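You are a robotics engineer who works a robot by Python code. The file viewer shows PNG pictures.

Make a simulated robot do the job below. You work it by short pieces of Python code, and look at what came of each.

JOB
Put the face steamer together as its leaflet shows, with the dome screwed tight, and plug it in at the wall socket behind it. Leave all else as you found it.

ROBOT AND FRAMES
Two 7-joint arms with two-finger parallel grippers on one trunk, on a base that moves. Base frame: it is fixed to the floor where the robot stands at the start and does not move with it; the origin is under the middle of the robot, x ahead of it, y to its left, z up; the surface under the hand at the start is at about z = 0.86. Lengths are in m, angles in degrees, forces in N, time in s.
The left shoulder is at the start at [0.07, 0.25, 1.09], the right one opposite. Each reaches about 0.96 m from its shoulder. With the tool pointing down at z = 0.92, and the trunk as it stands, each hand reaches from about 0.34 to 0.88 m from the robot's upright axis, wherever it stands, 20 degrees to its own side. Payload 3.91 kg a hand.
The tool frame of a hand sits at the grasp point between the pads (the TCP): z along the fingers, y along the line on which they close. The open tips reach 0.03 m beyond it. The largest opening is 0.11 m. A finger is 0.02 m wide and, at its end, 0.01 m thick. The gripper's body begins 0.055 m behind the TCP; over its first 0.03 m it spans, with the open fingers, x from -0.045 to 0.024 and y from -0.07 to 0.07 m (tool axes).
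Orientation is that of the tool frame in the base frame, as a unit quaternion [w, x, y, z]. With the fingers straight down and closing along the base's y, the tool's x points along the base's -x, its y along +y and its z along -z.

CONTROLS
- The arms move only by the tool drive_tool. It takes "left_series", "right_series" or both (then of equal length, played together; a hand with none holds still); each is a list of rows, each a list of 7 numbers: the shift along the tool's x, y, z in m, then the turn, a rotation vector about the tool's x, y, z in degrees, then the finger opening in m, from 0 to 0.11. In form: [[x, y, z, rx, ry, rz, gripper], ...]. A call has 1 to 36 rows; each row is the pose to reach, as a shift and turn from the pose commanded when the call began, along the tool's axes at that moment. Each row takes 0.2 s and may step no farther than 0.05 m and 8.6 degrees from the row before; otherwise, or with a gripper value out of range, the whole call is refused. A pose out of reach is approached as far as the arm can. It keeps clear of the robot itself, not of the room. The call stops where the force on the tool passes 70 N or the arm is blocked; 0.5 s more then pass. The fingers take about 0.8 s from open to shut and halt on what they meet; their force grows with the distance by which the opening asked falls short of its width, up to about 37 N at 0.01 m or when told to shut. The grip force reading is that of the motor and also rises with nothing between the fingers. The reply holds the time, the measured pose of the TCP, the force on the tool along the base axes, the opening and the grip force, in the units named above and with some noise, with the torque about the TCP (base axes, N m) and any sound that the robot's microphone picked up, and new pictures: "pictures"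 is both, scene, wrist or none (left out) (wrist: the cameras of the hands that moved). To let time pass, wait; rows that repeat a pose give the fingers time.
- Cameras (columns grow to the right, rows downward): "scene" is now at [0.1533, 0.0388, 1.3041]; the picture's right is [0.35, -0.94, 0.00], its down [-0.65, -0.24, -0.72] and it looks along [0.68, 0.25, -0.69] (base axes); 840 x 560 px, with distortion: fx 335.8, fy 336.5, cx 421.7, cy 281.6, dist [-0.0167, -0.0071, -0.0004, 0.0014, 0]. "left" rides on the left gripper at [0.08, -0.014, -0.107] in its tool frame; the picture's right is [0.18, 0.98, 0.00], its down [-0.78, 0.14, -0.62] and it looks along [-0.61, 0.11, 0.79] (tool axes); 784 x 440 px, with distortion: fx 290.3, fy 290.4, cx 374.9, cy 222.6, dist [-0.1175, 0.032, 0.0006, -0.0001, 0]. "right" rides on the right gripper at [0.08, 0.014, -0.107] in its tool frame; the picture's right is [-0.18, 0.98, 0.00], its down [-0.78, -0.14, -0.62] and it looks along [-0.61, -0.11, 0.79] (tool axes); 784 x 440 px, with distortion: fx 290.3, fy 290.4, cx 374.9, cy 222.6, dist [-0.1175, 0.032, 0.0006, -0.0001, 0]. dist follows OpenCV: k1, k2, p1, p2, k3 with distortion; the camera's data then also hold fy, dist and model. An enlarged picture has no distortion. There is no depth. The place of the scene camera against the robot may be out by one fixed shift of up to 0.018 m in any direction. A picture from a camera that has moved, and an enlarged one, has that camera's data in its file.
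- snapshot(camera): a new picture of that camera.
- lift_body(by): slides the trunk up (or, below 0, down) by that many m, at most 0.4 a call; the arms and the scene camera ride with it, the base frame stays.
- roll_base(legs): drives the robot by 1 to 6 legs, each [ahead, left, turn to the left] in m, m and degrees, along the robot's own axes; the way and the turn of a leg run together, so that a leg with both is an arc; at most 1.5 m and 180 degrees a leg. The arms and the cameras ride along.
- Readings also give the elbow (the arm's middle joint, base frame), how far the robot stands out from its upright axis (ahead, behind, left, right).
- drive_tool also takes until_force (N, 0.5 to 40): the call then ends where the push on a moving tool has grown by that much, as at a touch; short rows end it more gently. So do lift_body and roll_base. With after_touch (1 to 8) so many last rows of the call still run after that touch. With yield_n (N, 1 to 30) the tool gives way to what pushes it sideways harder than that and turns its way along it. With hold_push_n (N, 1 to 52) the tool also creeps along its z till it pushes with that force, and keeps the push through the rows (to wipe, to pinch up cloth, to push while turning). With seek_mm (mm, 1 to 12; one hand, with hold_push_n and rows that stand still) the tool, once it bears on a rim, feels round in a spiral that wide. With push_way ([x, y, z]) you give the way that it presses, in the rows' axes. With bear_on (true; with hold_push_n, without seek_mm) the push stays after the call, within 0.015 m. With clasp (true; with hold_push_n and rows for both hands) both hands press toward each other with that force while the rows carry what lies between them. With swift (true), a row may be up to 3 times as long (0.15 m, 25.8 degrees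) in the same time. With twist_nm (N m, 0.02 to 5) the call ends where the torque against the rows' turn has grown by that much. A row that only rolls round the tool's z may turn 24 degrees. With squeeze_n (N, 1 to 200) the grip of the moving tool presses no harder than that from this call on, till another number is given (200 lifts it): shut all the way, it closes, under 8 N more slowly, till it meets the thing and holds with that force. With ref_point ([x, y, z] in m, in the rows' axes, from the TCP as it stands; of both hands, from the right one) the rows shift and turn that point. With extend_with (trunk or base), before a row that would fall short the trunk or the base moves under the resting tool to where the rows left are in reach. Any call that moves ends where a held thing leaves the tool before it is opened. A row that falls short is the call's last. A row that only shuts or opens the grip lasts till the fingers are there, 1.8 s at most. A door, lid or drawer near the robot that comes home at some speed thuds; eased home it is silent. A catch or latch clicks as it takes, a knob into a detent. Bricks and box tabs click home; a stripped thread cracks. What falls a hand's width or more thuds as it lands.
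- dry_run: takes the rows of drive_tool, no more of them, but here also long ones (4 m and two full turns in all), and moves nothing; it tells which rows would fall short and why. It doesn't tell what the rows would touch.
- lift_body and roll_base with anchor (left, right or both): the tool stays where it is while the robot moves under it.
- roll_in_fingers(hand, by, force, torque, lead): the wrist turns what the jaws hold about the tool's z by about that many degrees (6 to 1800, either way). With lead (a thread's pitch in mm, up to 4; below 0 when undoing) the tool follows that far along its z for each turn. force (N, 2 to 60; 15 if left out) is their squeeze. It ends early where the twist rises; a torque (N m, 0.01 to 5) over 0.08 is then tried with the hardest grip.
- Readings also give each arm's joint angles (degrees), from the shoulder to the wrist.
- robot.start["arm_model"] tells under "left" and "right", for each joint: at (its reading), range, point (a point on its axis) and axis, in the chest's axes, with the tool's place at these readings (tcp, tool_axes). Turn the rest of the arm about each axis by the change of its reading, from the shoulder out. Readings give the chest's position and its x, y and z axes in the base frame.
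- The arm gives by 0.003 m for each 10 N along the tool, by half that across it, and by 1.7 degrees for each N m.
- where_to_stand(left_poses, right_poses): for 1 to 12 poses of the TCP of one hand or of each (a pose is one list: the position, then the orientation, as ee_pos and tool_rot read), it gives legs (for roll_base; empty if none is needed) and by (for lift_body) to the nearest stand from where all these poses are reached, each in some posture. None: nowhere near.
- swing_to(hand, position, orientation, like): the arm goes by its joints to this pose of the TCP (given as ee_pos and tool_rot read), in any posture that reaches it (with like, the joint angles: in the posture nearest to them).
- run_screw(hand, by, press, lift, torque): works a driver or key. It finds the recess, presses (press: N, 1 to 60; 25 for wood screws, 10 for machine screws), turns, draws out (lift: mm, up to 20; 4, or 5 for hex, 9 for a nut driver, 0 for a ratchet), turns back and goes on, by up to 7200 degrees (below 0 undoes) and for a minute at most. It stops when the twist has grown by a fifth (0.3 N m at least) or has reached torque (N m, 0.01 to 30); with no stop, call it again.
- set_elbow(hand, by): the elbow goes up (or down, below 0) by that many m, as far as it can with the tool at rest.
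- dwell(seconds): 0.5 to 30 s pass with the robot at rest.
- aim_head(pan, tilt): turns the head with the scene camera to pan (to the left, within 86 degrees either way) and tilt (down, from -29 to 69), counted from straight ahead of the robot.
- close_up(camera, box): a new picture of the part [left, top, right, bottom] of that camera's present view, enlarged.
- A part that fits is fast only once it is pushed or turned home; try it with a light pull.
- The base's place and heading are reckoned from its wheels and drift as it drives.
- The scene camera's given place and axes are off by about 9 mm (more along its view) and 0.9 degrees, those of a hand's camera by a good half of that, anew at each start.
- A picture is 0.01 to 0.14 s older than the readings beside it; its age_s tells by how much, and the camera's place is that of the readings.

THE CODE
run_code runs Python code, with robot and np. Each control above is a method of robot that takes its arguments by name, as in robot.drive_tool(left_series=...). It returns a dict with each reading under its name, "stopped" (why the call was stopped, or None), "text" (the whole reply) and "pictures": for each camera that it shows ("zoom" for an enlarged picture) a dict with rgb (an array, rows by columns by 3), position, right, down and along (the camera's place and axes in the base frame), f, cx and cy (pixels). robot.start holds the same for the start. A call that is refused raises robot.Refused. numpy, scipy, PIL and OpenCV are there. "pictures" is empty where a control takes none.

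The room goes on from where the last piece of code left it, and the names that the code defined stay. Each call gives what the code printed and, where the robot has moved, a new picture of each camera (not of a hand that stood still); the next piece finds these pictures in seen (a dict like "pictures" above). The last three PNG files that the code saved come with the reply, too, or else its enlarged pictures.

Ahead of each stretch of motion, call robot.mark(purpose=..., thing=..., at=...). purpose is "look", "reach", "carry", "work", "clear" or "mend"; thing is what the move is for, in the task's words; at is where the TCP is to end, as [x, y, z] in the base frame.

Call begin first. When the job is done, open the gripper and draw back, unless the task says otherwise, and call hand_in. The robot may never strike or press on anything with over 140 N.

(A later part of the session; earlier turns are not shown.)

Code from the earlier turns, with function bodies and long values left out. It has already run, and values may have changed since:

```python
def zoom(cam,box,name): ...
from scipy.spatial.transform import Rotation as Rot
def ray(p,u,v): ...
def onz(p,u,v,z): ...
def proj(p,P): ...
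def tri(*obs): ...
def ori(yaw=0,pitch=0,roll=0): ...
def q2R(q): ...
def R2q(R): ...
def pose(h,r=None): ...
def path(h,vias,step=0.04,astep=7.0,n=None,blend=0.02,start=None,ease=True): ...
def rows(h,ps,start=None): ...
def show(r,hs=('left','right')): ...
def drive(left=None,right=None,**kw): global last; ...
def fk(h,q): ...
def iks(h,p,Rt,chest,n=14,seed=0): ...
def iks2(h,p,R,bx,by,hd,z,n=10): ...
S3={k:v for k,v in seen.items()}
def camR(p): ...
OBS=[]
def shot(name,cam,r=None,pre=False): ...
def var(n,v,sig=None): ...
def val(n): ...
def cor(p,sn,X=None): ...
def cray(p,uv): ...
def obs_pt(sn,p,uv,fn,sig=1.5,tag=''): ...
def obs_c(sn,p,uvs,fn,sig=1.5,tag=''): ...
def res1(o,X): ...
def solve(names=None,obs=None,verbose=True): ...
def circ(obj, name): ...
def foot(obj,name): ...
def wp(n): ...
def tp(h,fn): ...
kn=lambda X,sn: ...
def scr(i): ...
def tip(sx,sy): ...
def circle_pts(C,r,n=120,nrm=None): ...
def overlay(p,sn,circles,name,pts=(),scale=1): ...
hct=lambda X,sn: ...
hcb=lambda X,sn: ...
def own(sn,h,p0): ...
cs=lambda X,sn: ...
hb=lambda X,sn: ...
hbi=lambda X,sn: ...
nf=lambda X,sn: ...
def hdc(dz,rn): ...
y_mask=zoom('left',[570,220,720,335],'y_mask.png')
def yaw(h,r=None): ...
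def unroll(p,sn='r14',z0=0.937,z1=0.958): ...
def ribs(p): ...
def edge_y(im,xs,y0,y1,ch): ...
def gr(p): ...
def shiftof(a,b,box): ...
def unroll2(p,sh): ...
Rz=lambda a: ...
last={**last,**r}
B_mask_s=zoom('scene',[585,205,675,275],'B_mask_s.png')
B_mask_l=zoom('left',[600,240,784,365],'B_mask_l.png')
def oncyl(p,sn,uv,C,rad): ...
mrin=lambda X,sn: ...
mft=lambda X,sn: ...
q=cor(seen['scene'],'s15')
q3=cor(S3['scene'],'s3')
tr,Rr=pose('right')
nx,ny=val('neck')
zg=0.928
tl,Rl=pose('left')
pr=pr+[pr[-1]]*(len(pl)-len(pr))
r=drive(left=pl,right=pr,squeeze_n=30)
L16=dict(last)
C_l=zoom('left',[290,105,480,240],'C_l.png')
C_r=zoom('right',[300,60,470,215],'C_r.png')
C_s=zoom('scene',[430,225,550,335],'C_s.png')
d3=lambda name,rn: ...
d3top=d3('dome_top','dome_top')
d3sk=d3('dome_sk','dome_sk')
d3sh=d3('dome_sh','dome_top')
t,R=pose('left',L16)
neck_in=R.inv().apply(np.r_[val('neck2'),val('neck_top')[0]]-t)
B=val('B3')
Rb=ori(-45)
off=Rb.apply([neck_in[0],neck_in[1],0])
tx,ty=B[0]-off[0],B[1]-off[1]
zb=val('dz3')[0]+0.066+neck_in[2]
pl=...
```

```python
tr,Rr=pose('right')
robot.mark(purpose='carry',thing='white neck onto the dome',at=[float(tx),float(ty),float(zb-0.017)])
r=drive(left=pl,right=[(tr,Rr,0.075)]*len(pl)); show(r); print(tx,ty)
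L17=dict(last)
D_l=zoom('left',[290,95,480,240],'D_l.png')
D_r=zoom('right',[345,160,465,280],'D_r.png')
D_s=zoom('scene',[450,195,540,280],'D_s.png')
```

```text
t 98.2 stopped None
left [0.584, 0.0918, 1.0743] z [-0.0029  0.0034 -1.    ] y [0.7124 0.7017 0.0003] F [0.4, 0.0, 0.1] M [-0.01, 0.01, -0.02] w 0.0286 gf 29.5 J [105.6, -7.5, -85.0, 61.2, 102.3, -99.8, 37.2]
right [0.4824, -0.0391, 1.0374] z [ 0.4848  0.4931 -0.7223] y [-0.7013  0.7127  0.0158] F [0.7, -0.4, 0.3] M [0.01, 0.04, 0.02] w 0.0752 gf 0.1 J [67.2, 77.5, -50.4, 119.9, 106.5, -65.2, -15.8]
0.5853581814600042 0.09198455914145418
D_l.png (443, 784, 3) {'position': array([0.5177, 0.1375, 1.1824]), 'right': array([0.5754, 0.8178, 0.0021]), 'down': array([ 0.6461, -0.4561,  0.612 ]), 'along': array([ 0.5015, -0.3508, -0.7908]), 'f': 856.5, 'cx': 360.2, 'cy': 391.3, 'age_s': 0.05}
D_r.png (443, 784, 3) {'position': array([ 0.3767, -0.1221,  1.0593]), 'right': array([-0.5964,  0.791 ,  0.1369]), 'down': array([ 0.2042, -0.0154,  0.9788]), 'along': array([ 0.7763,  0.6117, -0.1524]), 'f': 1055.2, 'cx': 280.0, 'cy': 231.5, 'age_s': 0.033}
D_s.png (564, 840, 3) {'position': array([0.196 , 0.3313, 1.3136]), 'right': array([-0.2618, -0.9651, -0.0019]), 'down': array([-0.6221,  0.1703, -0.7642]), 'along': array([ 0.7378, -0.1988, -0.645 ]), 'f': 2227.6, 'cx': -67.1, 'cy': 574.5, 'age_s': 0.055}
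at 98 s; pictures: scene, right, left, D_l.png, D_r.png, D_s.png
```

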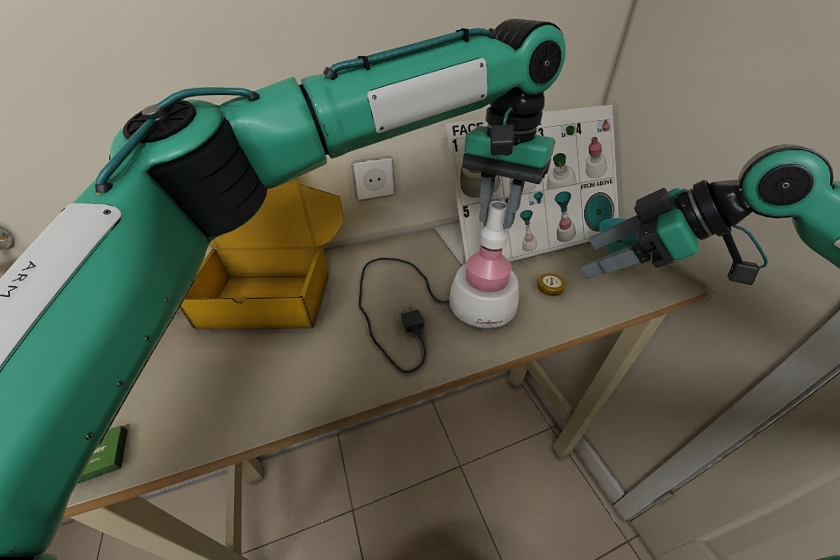

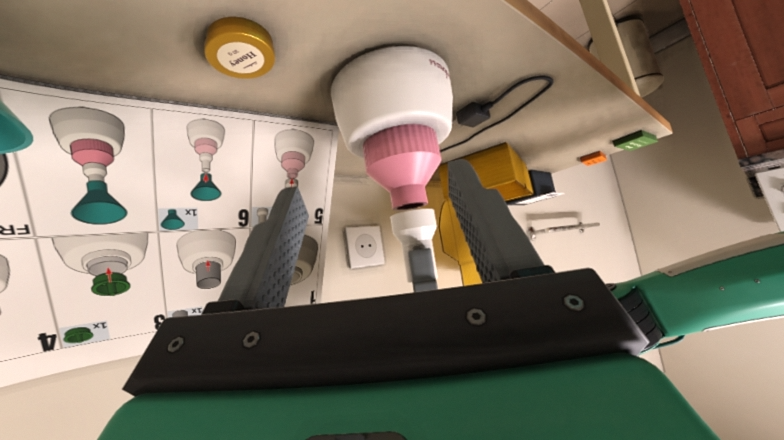

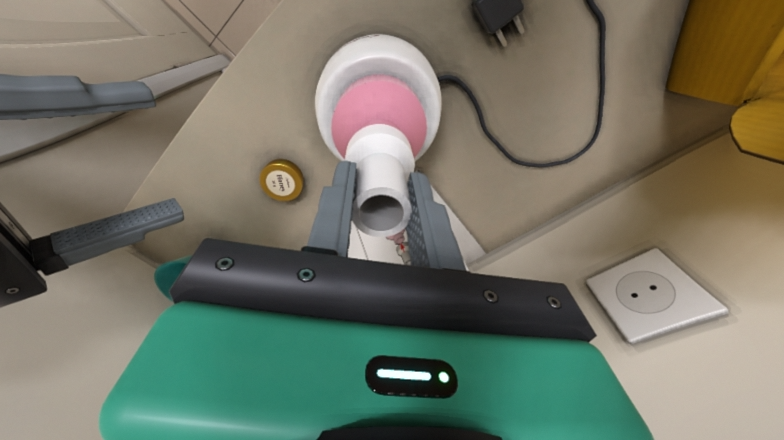

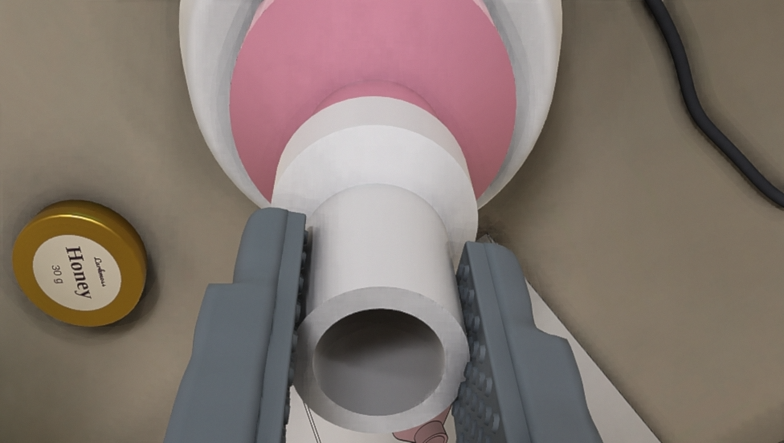

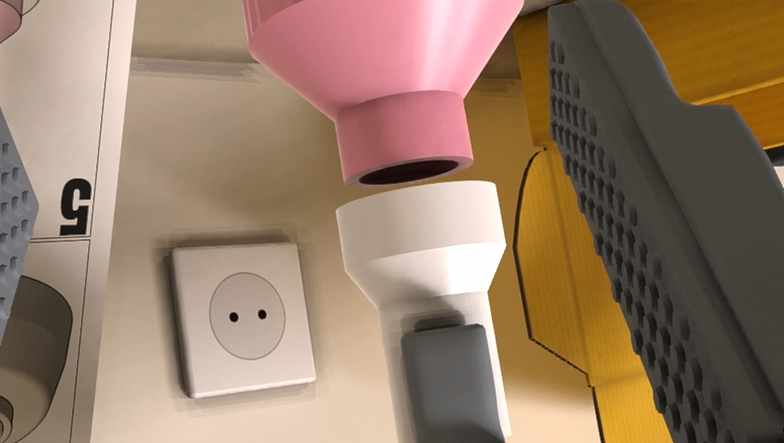

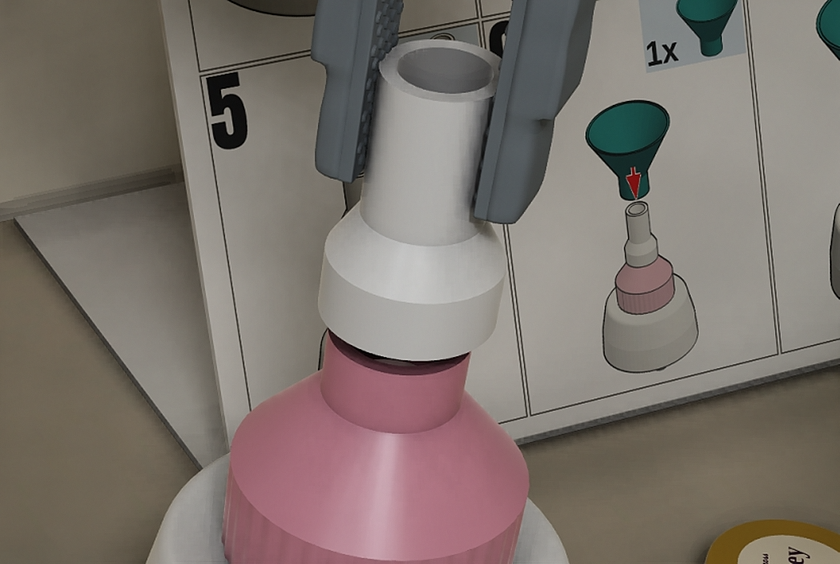

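```python
shot('s17','scene',L17);shot('l17','left',L17);shot('r17','right',L17)
t,R=pose('left',L17)
var('hn',t+R.apply(neck_in)); var('hn_n',[0,0],0.015); var('hn_r',[0.0226],0.001); var('hn_dz',[-0.0487,-0.066],0.001)
def hnc(dz,rn):
    def f(X,sn):
        n=np.r_[X('hn_n'),1.]; n/=np.linalg.norm(n); return (X('hn')+n*dz(X),rn(X),n)
    return f
hn_top=hnc(lambda X:0,lambda X:X('neck_top')[1]);hn_sk=hnc(lambda X:X('hn_dz')[0],lambda X:X('hn_r')[0]);hn_bot=hnc(lambda X:X('hn_dz')[1],lambda X:X('hn_r')[0])
obs_c('l17',D_l,[(290,360),(469,360),(380,287),(380,433)],hn_top,tag='hn')
obs_c('l17',D_l,[(374,125),(478,222),(272,205)],hn_sk,tag='hn');obs_c('l17',D_l,[(374,96),(320,113),(430,114)],hn_bot,tag='hn')
obs_c('r17',D_r,[(336,212),(495,184),(420,186),(465,180)],hn_bot,tag='hn');obs_c('r17',D_r,[(344,268),(506,246),(430,248)],hn_sk,tag='hn')
obs_c('s17',D_s,[(379,68),(440,40),(445,101)],hn_top,tag='hn');obs_c('s17',D_s,[(325,248),(505,262),(420,304)],hn_sk,tag='hn');obs_c('s17',D_s,[(319,300),(420,361),(498,320),(360,348)],hn_bot,tag='hn')
obs_c('r17',D_r,[(344,183),(473,161),(375,186),(440,155)],d3top,tag='d3');obs_c('r17',D_r,[(336,119),(463,98),(420,91)],d3sh,tag='d3')
obs_c('s17',D_s,[(328,335),(470,350),(410,375)],d3top,tag='d3');obs_c('s17',D_s,[(395,433),(322,390),(463,402)],d3sh,2,tag='d3')
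obs_c('s17',D_s,[(231,455),(529,478),(390,532)],d3sk,tag='d3')
obs_c('l17',D_l,[(230,110),(516,108)],d3sk,tag='d3');obs_c('l17',D_l,[(374,82),(325,102),(425,104)],d3sh,2,tag='d3')
obs_pt('r17',D_r,(262,314.5),wp('hL'),1,'h');obs_pt('r17',D_r,(233.5,317),wp('hR'),1,'h')
solve(['B3','dz3','hn','hn_n','hn_r','hn_dz','sh_s16','sh_r16','sh_s17','sh_l17','sh_r17'])
cb=hn_bot(val,0); print('bottom',cb[0],'offset',val('B3')-cb[0][:2],'in tool',R.inv().apply(val('hn')-t))
cc=[hn_top(val,0),hn_sk(val,0),cb,d3top(val,0),d3sh(val,0),d3sk(val,0)]
overlay(D_l,'l17',cc,'o1.png');overlay(D_r,'r17',cc,'o2.png');overlay(D_s,'s17',cc,'o3.png');
```

```text
B3 [0.5856 0.0921] +- [0.0005 0.0004]
dz3 [0.9997] +- [0.0003]
hn [0.5846 0.0921 1.0732] +- [0.0006 0.0005 0.0005]
hn_n [ 0.0084 -0.0008] +- [0.0054 0.0044]
hn_r [0.022] +- [0.0001]
hn_dz [-0.0493 -0.0656] +- [0.0004 0.0004]
[('basein', 'r2', 2.8), ('base', 'r2', 3.4), ('cup', 's4', 2.9), ('hcb', 's5', 3.1), ('basein', 'r7', 7.0), ('base', 's10', 3.5), ('basein', 's10', 7.9), ('d2', 's15', 3.2), ('wide', 's15', 3.4), ('neck2', 'l16', 2.4), ('neck2', 'l16', 3.6), ('d3', 's17', 15.9)]
bottom [0.5841 0.0921 1.0076] offset [ 0.0015 -0.0001] in tool [-0.0003  0.0006  0.0011]
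at 98 s; pictures: o1.png, o2.png, o3.png
```

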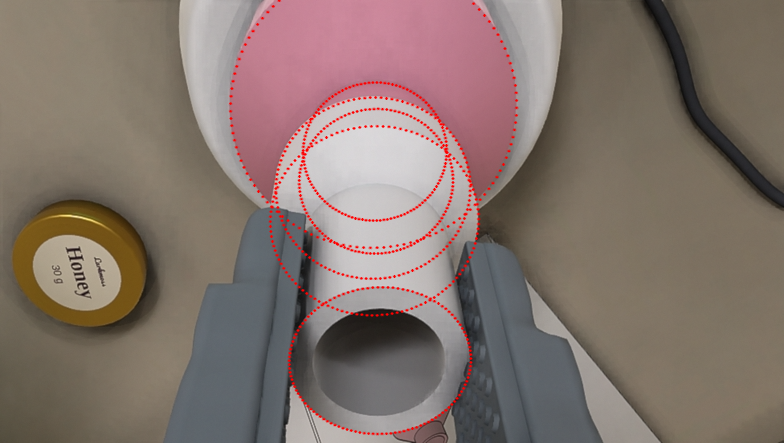

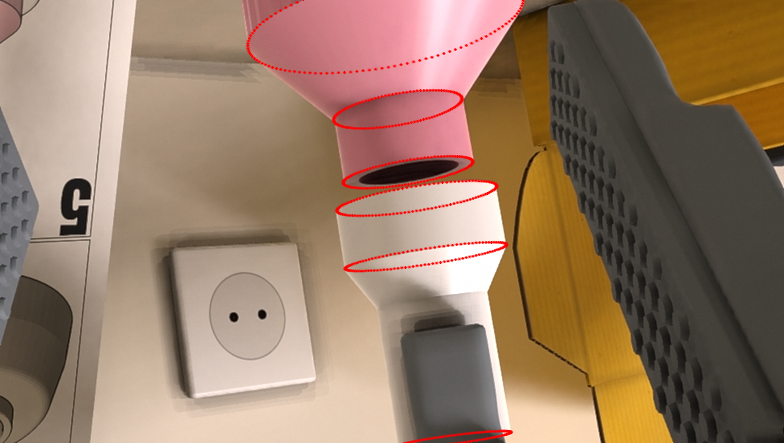

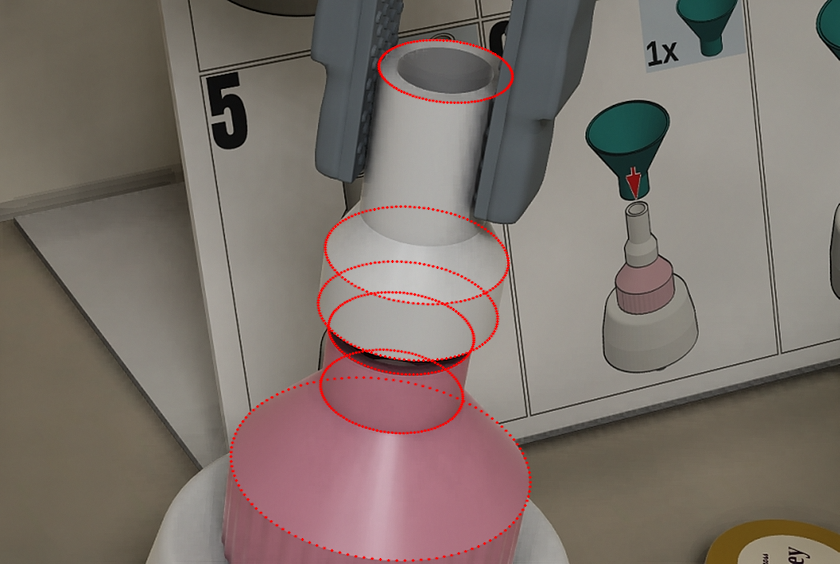

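```python
OBS[:]=[o for o in OBS if np.sqrt(np.mean(res1(o,val)**2))<6]
t,R=pose('left'); d=np.array([0.0013,0,0])
pl=[(t+d+[0,0,-dz],R,0.0) for dz in (0.003,0.007,0.011,0.015,0.019,0.023,0.027,0.030)]
r=drive(left=pl,until_force=6); show(r,['left']); print(r['text'].split('\n')[-3:])
E_r=zoom('right',[345,160,465,280],'E_r.png')
```

```text
t 100.4 stopped stopped in row 8 (left hand): the force on the tool changed by as much as was asked; the commanded pose now lies on the row's line, as far along as the tool got
left [0.585, 0.0924, 1.0511] z [-0.0021  0.0052 -1.    ] y [0.7124 0.7017 0.0021] F [-1.5, 0.5, -2.6] M [0.01, -0.03, 0.02] w 0.0286 gf 29.0 J [103.5, -7.1, -85.8, 62.9, 100.7, -98.3, 37.9]
['head pan, tilt: [-3.1, 39.9]', 'heard: snap', "stopped in row 8 (left hand): the force on the tool changed by as much as was asked; the commanded pose now lies on the row's line, as far along as the tool got"]
E_r.png (443, 784, 3) {'position': array([ 0.3769, -0.1222,  1.059 ]), 'right': array([-0.5967,  0.7907,  0.1371]), 'down': array([ 0.2042, -0.0156,  0.9788]), 'along': array([ 0.7761,  0.612 , -0.1521]), 'f': 1055.2, 'cx': 280.0, 'cy': 231.5, 'age_s': 0.05}
at 100 s; pictures: scene, left, E_r.png
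```

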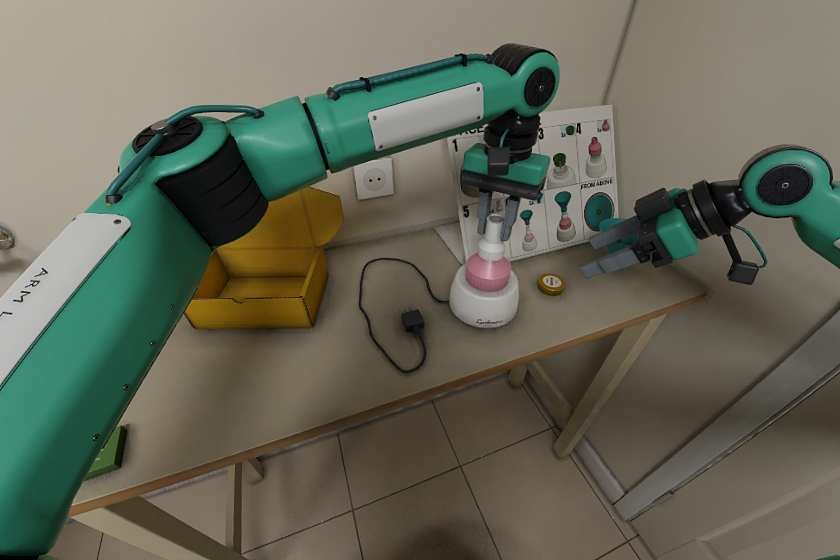

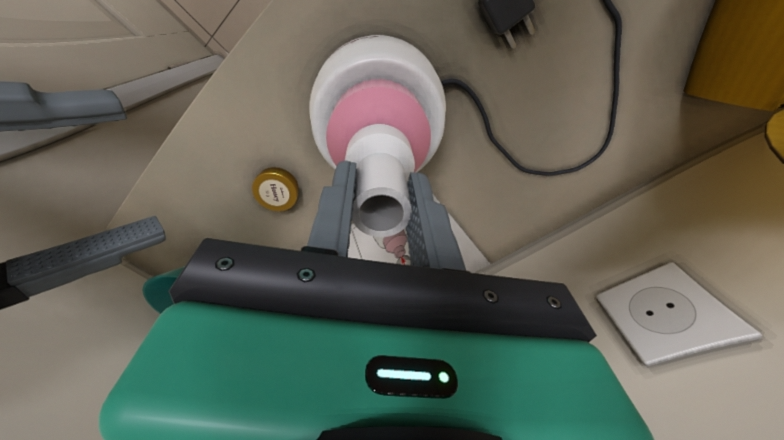

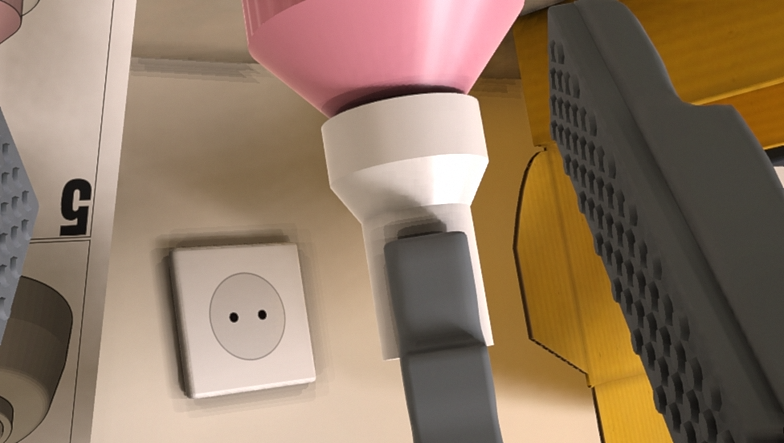

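```python
AL=31.6
def pinch(C,zrim,psi,s=-0.002):
    R=ori(psi,AL,-90); h=np.array([np.cos(np.radians(psi)),np.sin(np.radians(psi)),0])
    return np.r_[C,zrim]-0.0549*h+R.apply([0,0,s]),R
Pm,Rm=pinch(val('mask'),val('mask_rim')[0],-45); print(Pm,Rm.as_matrix())
bx_,by_,hd_=0.04,0.372,-12.1
for nm,(p,R) in dict(pick=(Pm,Rm),**{f'place{a}':pinch(val('B3'),1.15,a) for a in(-20,0,20,40)}).items():
    for z in (1.09,1.19):
        o=iks2('right',p,R,bx_,by_,hd_,z,n=8)
        print(nm,z,len(o),[(q.round(0).tolist(),e.round(2).tolist()) for q,e in o[:2]])
tr,Rr=pose('right')
pr=path('right',[(Pm+Rm.apply([0,0,-0.075]),Rm,0.032),(Pm,Rm,0.032)],step=0.03,blend=0.012)
print(len(pr),robot.dry_run(right_series=rows('right',pr))['text'])
print(np.array([p for p,_,_ in pr]))
```

```text
[ 0.5857 -0.2038  0.9446] [[-0.7071 -0.6023  0.3705]
 [-0.7071  0.6023 -0.3705]
 [-0.     -0.524  -0.8517]]
pick 1.09 2 [([86.0, 63.0, -83.0, 100.0, 59.0, -83.0, -20.0], [0.17, -0.27, 1.08]), ([89.0, 63.0, -86.0, 100.0, 60.0, -82.0, -19.0], [0.17, -0.27, 1.09])]
pick 1.19 6 [([55.0, 59.0, -55.0, 99.0, 44.0, -84.0, -23.0], [0.17, -0.25, 1.07]), ([83.0, 63.0, -94.0, 99.0, 54.0, -72.0, -13.0], [0.18, -0.27, 1.17])]
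place-20 1.09 5 [([102.0, 37.0, -68.0, 115.0, 79.0, -110.0, -10.0], [0.32, -0.17, 1.17]), ([98.0, 35.0, -62.0, 115.0, 76.0, -114.0, -11.0], [0.33, -0.17, 1.15])]
place-20 1.19 5 [([89.0, 38.0, -68.0, 122.0, 68.0, -107.0, -7.0], [0.32, -0.18, 1.19]), ([105.0, 41.0, -87.0, 122.0, 75.0, -94.0, -3.0], [0.3, -0.19, 1.27])]
place0 1.09 3 [([92.0, 40.0, -54.0, 116.0, 79.0, -108.0, -33.0], [0.31, -0.19, 1.11]), ([114.0, 47.0, -82.0, 116.0, 89.0, -89.0, -31.0], [0.25, -0.21, 1.21])]
place0 1.19 2 [([67.0, 35.0, -40.0, 124.0, 61.0, -114.0, -38.0], [0.32, -0.17, 1.07]), ([81.0, 44.0, -58.0, 124.0, 70.0, -101.0, -31.0], [0.29, -0.21, 1.15])]
place20 1.09 4 [([102.0, 51.0, -69.0, 114.0, 93.0, -88.0, -56.0], [0.24, -0.23, 1.15]), ([109.0, 52.0, -77.0, 114.0, 95.0, -84.0, -57.0], [0.23, -0.24, 1.18])]
place20 1.19 2 [([58.0, 32.0, -26.0, 121.0, 64.0, -114.0, -64.0], [0.3, -0.15, 1.03]), ([68.0, 44.0, -41.0, 121.0, 73.0, -101.0, -58.0], [0.27, -0.21, 1.09])]
place40 1.09 4 [([102.0, 53.0, -70.0, 108.0, 103.0, -84.0, -83.0], [0.23, -0.24, 1.15]), ([109.0, 54.0, -79.0, 108.0, 106.0, -80.0, -84.0], [0.22, -0.24, 1.18])]
place40 1.19 2 [([83.0, 55.0, -62.0, 115.0, 92.0, -81.0, -82.0], [0.22, -0.25, 1.17]), ([67.0, 47.0, -40.0, 115.0, 84.0, -95.0, -83.0], [0.25, -0.22, 1.1])]
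12 every row is in reach
[[ 0.4876 -0.0483  1.0352]
 [ 0.4967 -0.0648  1.0317]
 [ 0.5058 -0.0814  1.0283]
 [ 0.5149 -0.0979  1.0248]
 [ 0.524  -0.1145  1.0213]
 [ 0.5331 -0.131   1.0179]
 [ 0.5422 -0.1476  1.0144]
 [ 0.5513 -0.1641  1.0108]
 [ 0.5609 -0.1785  1.0004]
 [ 0.5712 -0.1893  0.9779]
 [ 0.5815 -0.1997  0.9541]
 [ 0.5857 -0.2038  0.9446]]
at 100 s; pictures: scene
```

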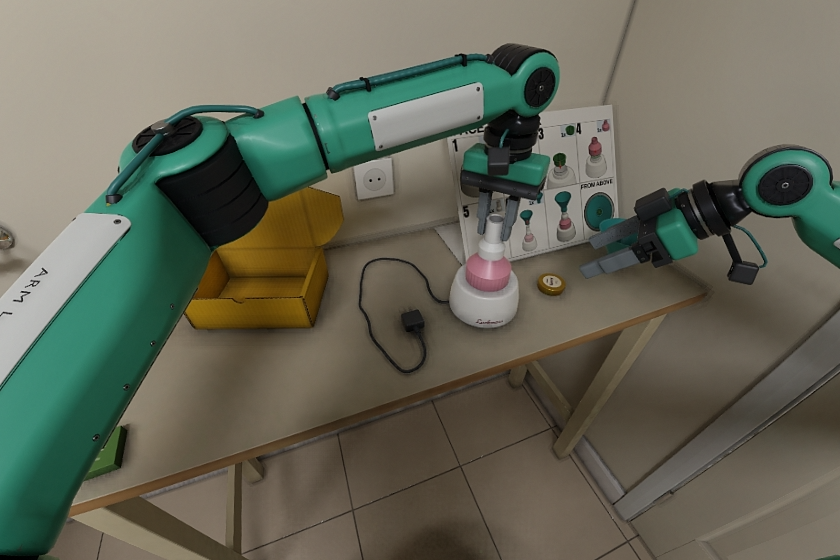

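```python
tl,Rl=pose('left')
robot.mark(purpose='clear',thing='white neck',at=[float(tl[0]),float(tl[1]),1.10])
r=drive(left=[(tl,Rl,0.055)])
tl,Rl=pose('left')
pr=path('right',[(Pm+Rm.apply([0,0,-0.085]),Rm,0.034),(Pm+Rm.apply([0,0,-0.045]),Rm,0.034)],step=0.03,astep=7.5,blend=0.012)
pl=path('left',[([tl[0],tl[1],1.105],Rl,0.06),([0.52,0.25,1.11],ori(-58,30),0.07)],step=0.03,blend=0.01,n=len(pr))
print(len(pr),robot.dry_run(left_series=rows('left',pl),right_series=rows('right',pr))['text']); print(np.array([p for p,_,_ in pl]))
robot.mark(purpose='reach',thing='teal mask',at=list(map(float,Pm)))
r=drive(left=pl,right=pr); show(r); print(r['right_elbow'])
L18=dict(last)
F_r=zoom('right',[230,20,520,240],'F_r.png')
F_l=zoom('left',[280,90,460,250],'F_l.png')
F_s=zoom('scene',[575,180,705,280],'F_s.png')
```

```text
10 every row is in reach
[[0.5865 0.0925 1.0652]
 [0.5864 0.0928 1.09  ]
 [0.5822 0.1028 1.1046]
 [0.5727 0.1252 1.106 ]
 [0.5629 0.1483 1.1068]
 [0.5532 0.1714 1.1075]
 [0.5434 0.1945 1.1082]
 [0.5337 0.2176 1.109 ]
 [0.5239 0.2408 1.1097]
 [0.52   0.25   1.11  ]]
t 103.6 stopped None
left [0.5176, 0.2509, 1.1098] z [ 0.2712 -0.4245 -0.8639] y [0.844  0.5363 0.0015] F [0.7, 0.5, 0.3] M [0.02, -0.01, 0.0] w 0.0696 gf 0.1 J [104.7, 26.3, -76.1, 115.5, 88.8, -81.3, 46.8]
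right [0.5684, -0.1877, 0.9831] z [ 0.3704 -0.3715 -0.8514] y [-0.6018  0.6022 -0.5246] F [0.0, 0.7, 0.3] M [0.0, -0.01, 0.01] w 0.0337 gf 0.1 J [77.2, 63.5, -65.2, 105.3, 57.6, -93.4, -21.6]
[0.167, -0.2669, 1.0586]
F_r.png (443, 784, 3) {'position': array([ 0.464 , -0.1972,  1.0662]), 'right': array([-0.4658,  0.7194, -0.5153]), 'down': array([0.4047, 0.6911, 0.5988]), 'along': array([ 0.7869,  0.0704, -0.6131]), 'f': 541.0, 'cx': 391.6, 'cy': 410.1, 'age_s': 0.024}
F_l.png (443, 784, 3) {'position': array([0.441 , 0.3451, 1.1612]), 'right': array([ 0.7486,  0.6569, -0.0898]), 'down': array([ 0.3113, -0.2287,  0.9224]), 'along': array([ 0.5854, -0.7185, -0.3756]), 'f': 778.1, 'cx': 405.8, 'cy': 368.9, 'age_s': 0.04}
F_s.png (564, 840, 3) {'position': array([0.1963, 0.3323, 1.3132]), 'right': array([-0.2617, -0.9651, -0.0011]), 'down': array([-0.6223,  0.1696, -0.7642]), 'along': array([ 0.7377, -0.1993, -0.645 ]), 'f': 1870.0, 'cx': -808.4, 'cy': 572.8, 'age_s': 0.046}
at 104 s; pictures: scene, right, left, F_r.png, F_l.png, F_s.png
```

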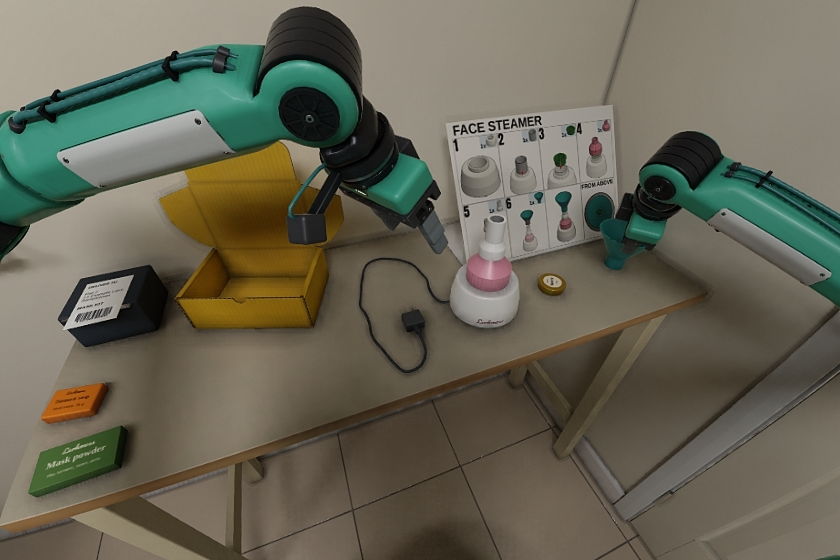

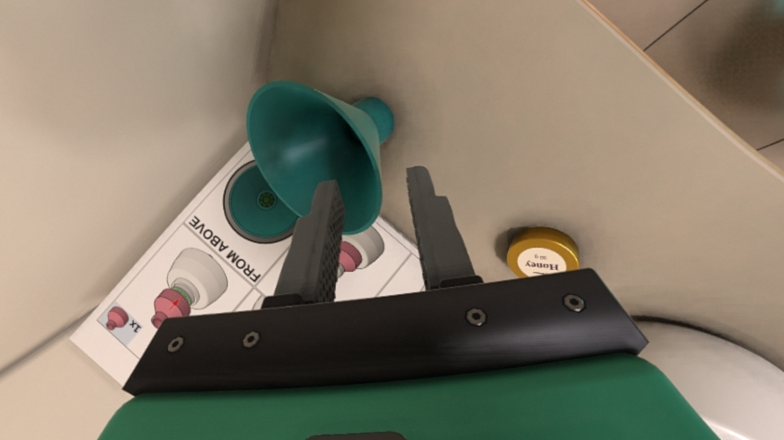

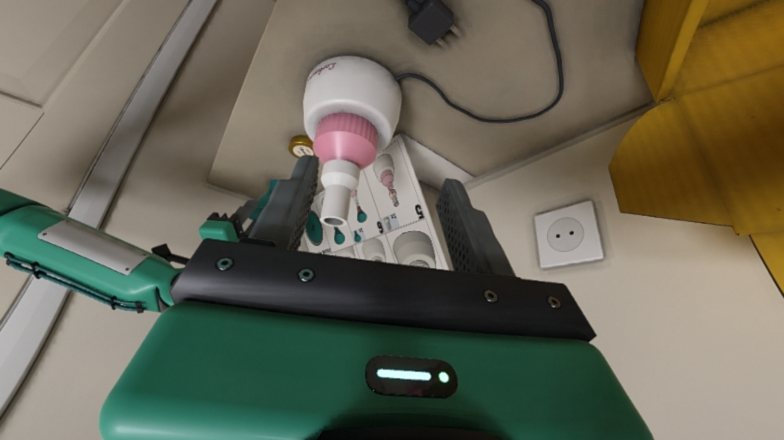

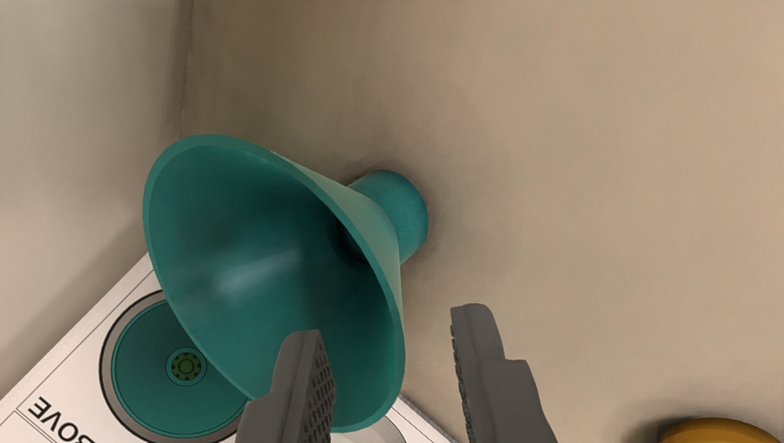

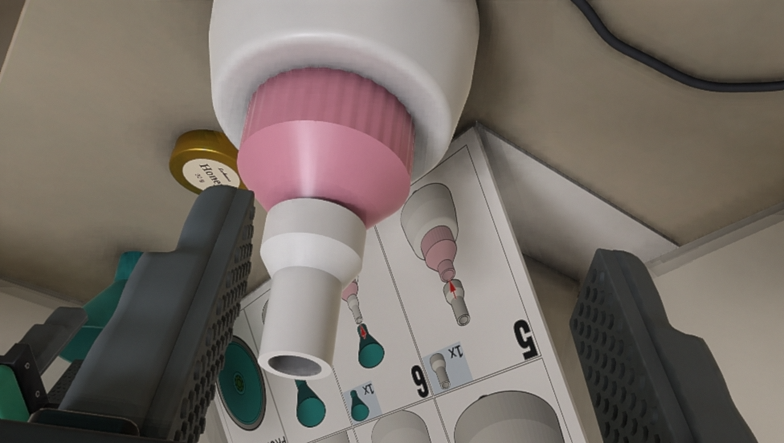

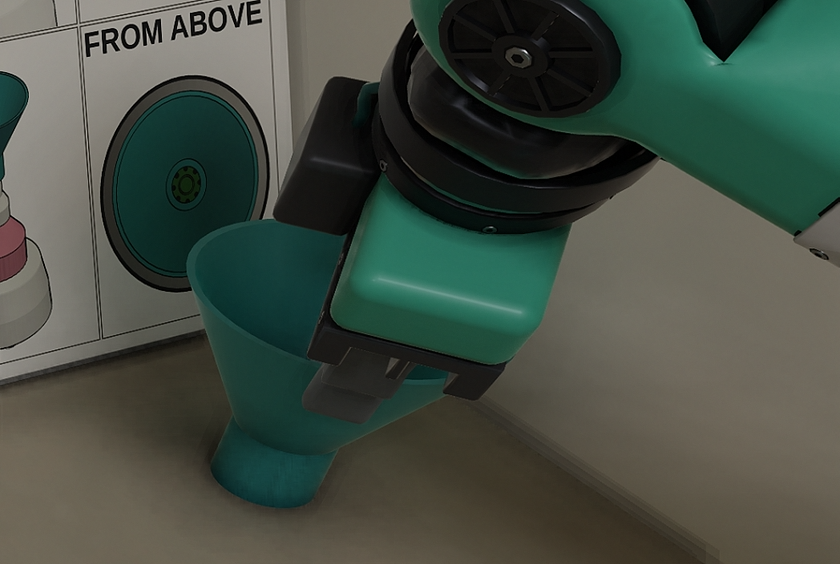

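```python
shot('s18','scene',L18);shot('l18','left',L18);shot('r18','right',L18)
own('r18','right',F_r);own('l18','left',F_l)
obs_c('r18',F_r,[(143,210),(210,134),(350,432),(406,360),(175,315),(300,173),(380,268)],circ('mask','mask_rim'),2,'mask')
obs_c('r18',F_r,[(150,210),(205,146),(392,360),(330,208)],mrin,2,'mask')
obs_c('r18',F_r,[(385,170),(428,222),(413,184)],mft,2,'maskf')
var('nz3',[1.050]); n3top=lambda X,sn:(np.r_[X('B3'),X('nz3')],X('neck_top')[1]); n3sk=lambda X,sn:(np.r_[X('B3'),X('nz3')+X('hn_dz')[0]],X('hn_r')[0])
obs_c('l18',F_l,[(258,361),(332,371),(300,379),(290,351)],n3top,tag='n3')
obs_c('l18',F_l,[(260,250),(363,262),(305,231)],n3sk,tag='n3')
obs_c('l18',F_l,[(310,120),(238,160),(410,180)],d3sk,tag='d3')
solve(['mask','mask_rim','mask_rin','mask_st','sh_l14','sh_l15','sh_s15','sh_r18','sh_l18','nz3','B3','sh_s16','sh_r16','sh_s17','sh_l17','sh_r17','hn'])
overlay(F_r,'r18',[circ('mask','mask_rim')(val,0),mft(val,0),circ('mask','mask_st')(val,0)],'o1.png');
Pm2,_=pinch(val('mask'),val('mask_rim')[0],-45); print(Pm2,Pm2-Pm, Rm.inv().apply(Pm2-pose('right')[0]))
```

```text
mask [ 0.6245 -0.2413] +- [0.0004 0.0004]
mask_rim [0.9434 0.0562] +- [0.0004 0.0002]
mask_rin [0.0532] +- [0.0002]
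mask_st [0.8848 0.0199] +- [0.0004 0.0005]
nz3 [1.0496] +- [0.0005]
B3 [0.5856 0.092 ] +- [0.0003 0.0003]
hn [0.5847 0.092  1.0733] +- [0.0004 0.0004 0.0003]
[('basein', 'r2', 2.8), ('base', 'r2', 3.4), ('cup', 's4', 2.9), ('hcb', 's5', 3.1), ('base', 's10', 3.5), ('wide', 's15', 3.9), ('neck2', 'l16', 2.4), ('neck2', 'l16', 3.6)]
[ 0.5849 -0.2018  0.9452] [-0.0008  0.002   0.0006] [-0.0017  0.0015  0.0436]
at 104 s; pictures: o1.png
```

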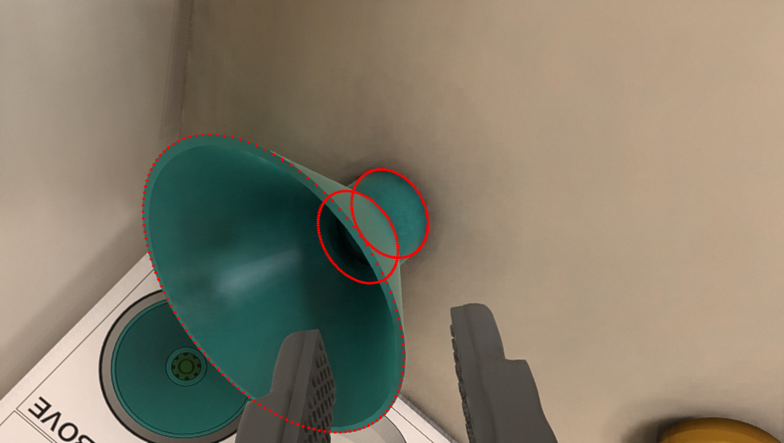

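```python
Pm2,Rm=pinch(val('mask'),val('mask_rim')[0],-45,s=0.001)
pr=path('right',[(Pm2,Rm,0.018)],step=0.018); pr.append((pr[-1][0],pr[-1][1],0.0))
robot.mark(purpose='reach',thing='teal mask',at=list(map(float,Pm2)))
r=drive(right=pr,squeeze_n=200); show(r,['right'])
L19=dict(last)
G_r=zoom('right',[200,70,490,290],'G_r.png')
G_s=zoom('scene',[575,195,705,290],'G_s.png')
```

```text
t 105.2 stopped None
right [0.5861, -0.2032, 0.9433] z [ 0.3691 -0.3702 -0.8525] y [-0.6007  0.6049 -0.5228] F [0.6, 0.1, 1.4] M [-0.1, -0.07, 0.02] w 0.0026 gf 37.1 J [73.7, 62.3, -66.5, 101.2, 54.7, -88.3, -22.5]
G_r.png (443, 784, 3) {'position': array([ 0.4804, -0.2104,  1.0261]), 'right': array([-0.4656,  0.7186, -0.5166]), 'down': array([0.4048, 0.692 , 0.5977]), 'along': array([ 0.787 ,  0.0692, -0.6131]), 'f': 548.4, 'cx': 455.0, 'cy': 309.9, 'age_s': 0.033}
G_s.png (564, 840, 3) {'position': array([0.1962, 0.3325, 1.3132]), 'right': array([-0.2618, -0.9651, -0.0009]), 'down': array([-0.6223,  0.1695, -0.7642]), 'along': array([ 0.7377, -0.1995, -0.645 ]), 'f': 1969.5, 'cx': -872.9, 'cy': 513.8, 'age_s': 0.055}
at 105 s; pictures: scene, right, G_r.png, G_s.png
```

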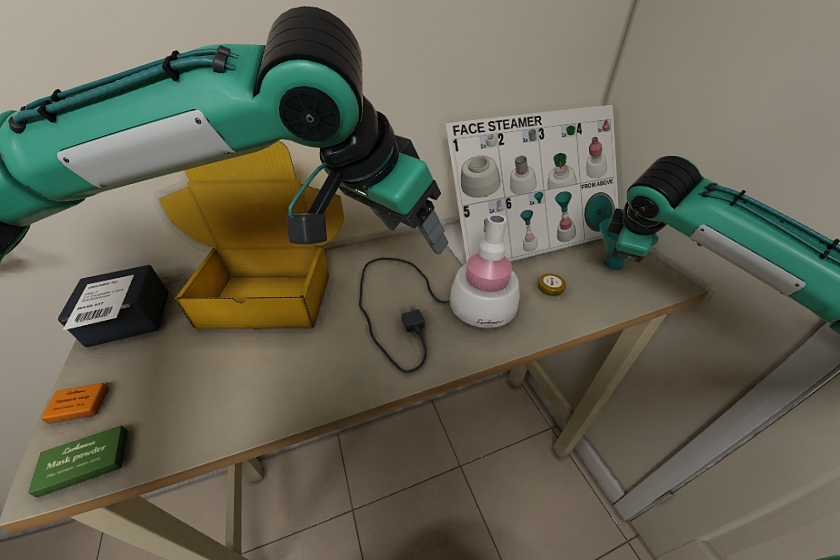

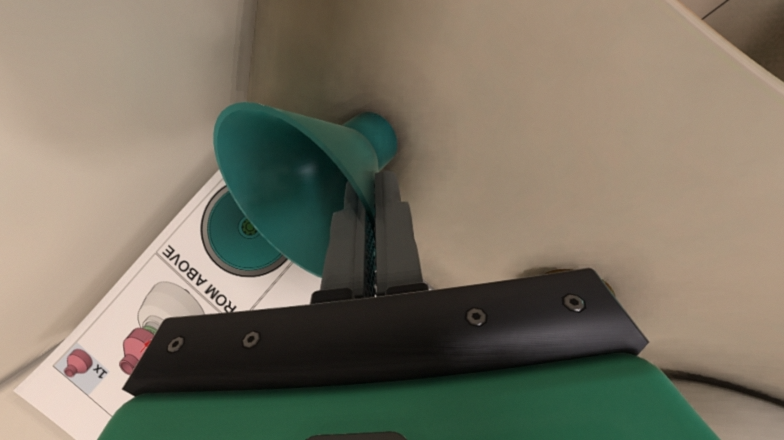

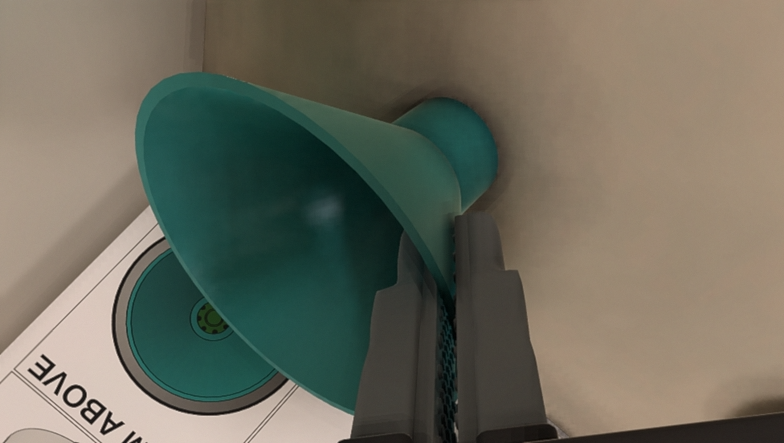

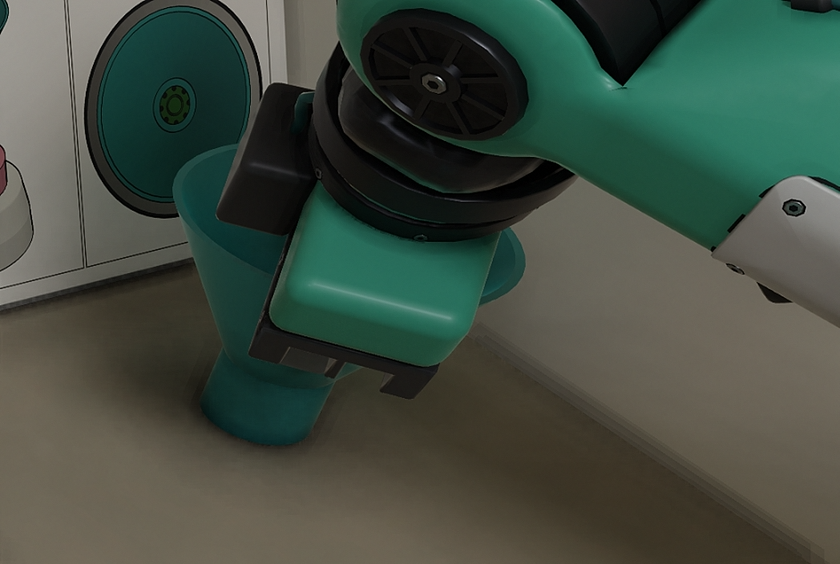

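```python
shot('s19','scene',L19);shot('r19','right',L19); own('r19','right',G_r)
H=val('mask_rim')[0]-val('table')[0]; Hs=val('mask_st')[0]-val('table')[0]
def mcirc(vn,dz,rad):
    def f(X,sn):
        v=X(vn); n=np.r_[v[3:5],1.]; n/=np.linalg.norm(n); return (v[:3]+n*dz,rad,n)
    return f
def mset(vn): return dict(rim=mcirc(vn,H,val('mask_rim')[1]),rin=mcirc(vn,H,val('mask_rin')[0]),st=mcirc(vn,Hs,val('mask_st')[1]),ft=mcirc(vn,0,val('mask_st')[1]))
var('m19',[*val('mask'),val('table')[0],0,0],[0.003,0.003,0.001,0.03,0.03]); m=mset('m19')
obs_c('r19',G_r,[(135,135),(198,72),(200,298),(300,385),(320,125),(420,238)],m['rim'],2,'m')
obs_c('r19',G_r,[(144,137),(195,85),(310,133)],m['rin'],2,'m')
obs_c('r19',G_r,[(440,97),(498,155),(480,114)],m['ft'],2,'m')
obs_c('r19',G_r,[(410,129),(461,195),(443,154)],m['st'],2,'m')
obs_c('s19',G_s,[(173,190),(525,262),(230,144)],m['rim'],2,'m');obs_c('s19',G_s,[(202,402),(280,445),(235,434)],m['ft'],3,'m')
solve(['m19','sh_r19','sh_s19'])
t,R=pose('right',L19); c=m['ft'](val,0); mk_in=R.inv().apply(c[0]-t); mk_ax=R.inv().apply(c[2]); print(mk_in,mk_ax)
def level(R,ax):
    v=R.apply(ax); k=np.cross(v,[0,0,1.]); return Rot.from_rotvec(k/np.linalg.norm(k)*np.arcsin(np.linalg.norm(k)))*R
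Rp=level(ori(15,AL,-90),mk_ax); top=np.r_[val('B3'),val('nz3')]
Pp=top-Rp.apply(mk_in); print(Pp)
pr=path('right',[(t+[-0.005,0.005,0.07],R),([0.555,-0.08,1.15],level(ori(-15,AL,-90),mk_ax)),(Pp+[0,0,0.035],Rp),(Pp+[0,0,0.007],Rp)],step=0.032,blend=0.012)
print(len(pr),robot.dry_run(right_series=rows('right',pr))['text']); print(np.array([p+R_.apply(mk_in) for p,R_,_ in pr]))
```

```text
m19 [ 0.6227 -0.2408  0.8603  0.0136 -0.0031] +- [0.0007 0.0006 0.0005 0.0043 0.0063]
[('basein', 'r2', 2.8), ('base', 'r2', 3.4), ('cup', 's4', 2.9), ('hcb', 's5', 3.1), ('base', 's10', 3.5), ('wide', 's15', 3.9), ('neck2', 'l16', 2.4), ('neck2', 'l16', 3.6)]
[ 0.0006 -0.0013  0.0982] [-0.0083 -0.5328 -0.8462]
[0.534  0.0781 1.132 ]
15 every row is in reach
[[ 0.6215 -0.2396  0.8776]
 [ 0.6192 -0.2372  0.9091]
 [ 0.6173 -0.2273  0.9377]
 [ 0.6162 -0.2039  0.9618]
 [ 0.6147 -0.1795  0.9856]
 [ 0.6129 -0.1549  1.0094]
 [ 0.6106 -0.13    1.0332]
 [ 0.608  -0.1047  1.0566]
 [ 0.605  -0.0734  1.0692]
 [ 0.6017 -0.0368  1.0728]
 [ 0.5978 -0.0001  1.0762]
 [ 0.5934  0.0366  1.0795]
 [ 0.5884  0.0727  1.0824]
 [ 0.5857  0.0915  1.0686]
 [ 0.5856  0.092   1.0566]]
at 105 s; pictures: scene
```

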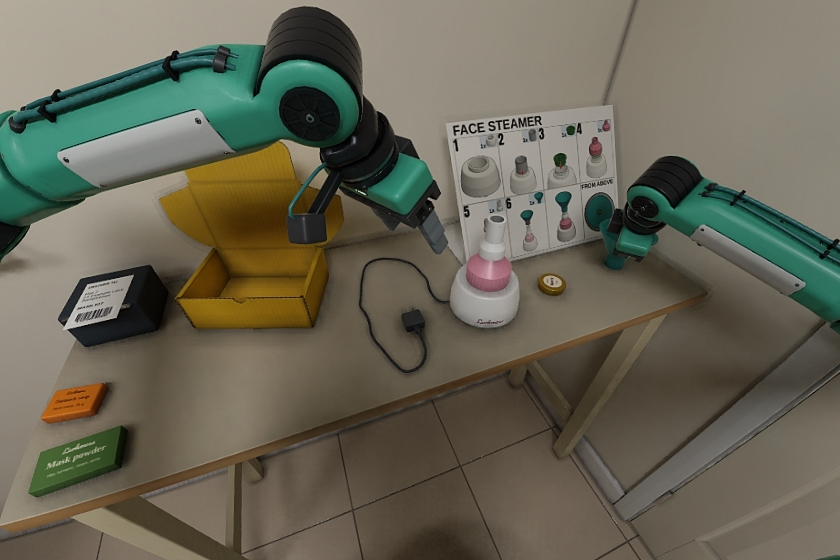

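```python
robot.mark(purpose='carry',thing='teal mask onto the neck',at=list(map(float,Pp-[0,0,0.015])))
r=drive(right=pr); show(r); print(Pp,r['right_elbow'])
L20=dict(last)
H_r=zoom('right',[200,60,490,290],'H_r.png')
H_l=zoom('left',[280,170,400,260],'H_l.png')
H_s=zoom('scene',[445,140,575,260],'H_s.png')
```

```text
t 108.7 stopped None
left [0.5179, 0.2496, 1.1097] z [ 0.2712 -0.4245 -0.8639] y [0.844  0.5363 0.0015] F [0.6, -0.3, -0.6] M [0.03, -0.01, 0.01] w 0.0696 gf 0.1 J [105.2, 26.2, -75.8, 115.1, 89.6, -81.6, 46.6]
right [0.5344, 0.0785, 1.1371] z [ 0.5117  0.1441 -0.847 ] y [-0.82   -0.2125 -0.5315] F [0.7, -0.1, -0.8] M [0.01, -0.01, 0.01] w 0.0024 gf 36.9 J [91.6, 46.9, -55.7, 116.8, 85.3, -96.9, -49.3]
[0.534  0.0781 1.132 ] [0.2735, -0.2219, 1.1058]
H_r.png (443, 784, 3) {'position': array([ 0.488 , -0.0177,  1.2189]), 'right': array([-0.8515, -0.0378, -0.5231]), 'down': array([-0.4012,  0.6893,  0.6033]), 'along': array([ 0.3377,  0.7235, -0.6021]), 'f': 522.8, 'cx': 452.3, 'cy': 316.2, 'age_s': 0.033}
H_l.png (443, 784, 3) {'position': array([0.441 , 0.3471, 1.1624]), 'right': array([ 0.7479,  0.6577, -0.0896]), 'down': array([ 0.3117, -0.2288,  0.9222]), 'along': array([ 0.5861, -0.7177, -0.3762]), 'f': 1407.6, 'cx': 564.7, 'cy': 259.4, 'age_s': 0.049}
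H_s.png (564, 840, 3) {'position': array([0.1966, 0.3331, 1.3076]), 'right': array([-0.2617, -0.9651, -0.0004]), 'down': array([-0.6226,  0.1692, -0.7641]), 'along': array([ 0.7375, -0.1997, -0.6451]), 'f': 1572.3, 'cx': 4.7, 'cy': 665.2, 'age_s': 0.054}
at 109 s; pictures: scene, right, H_r.png, H_l.png, H_s.png
```

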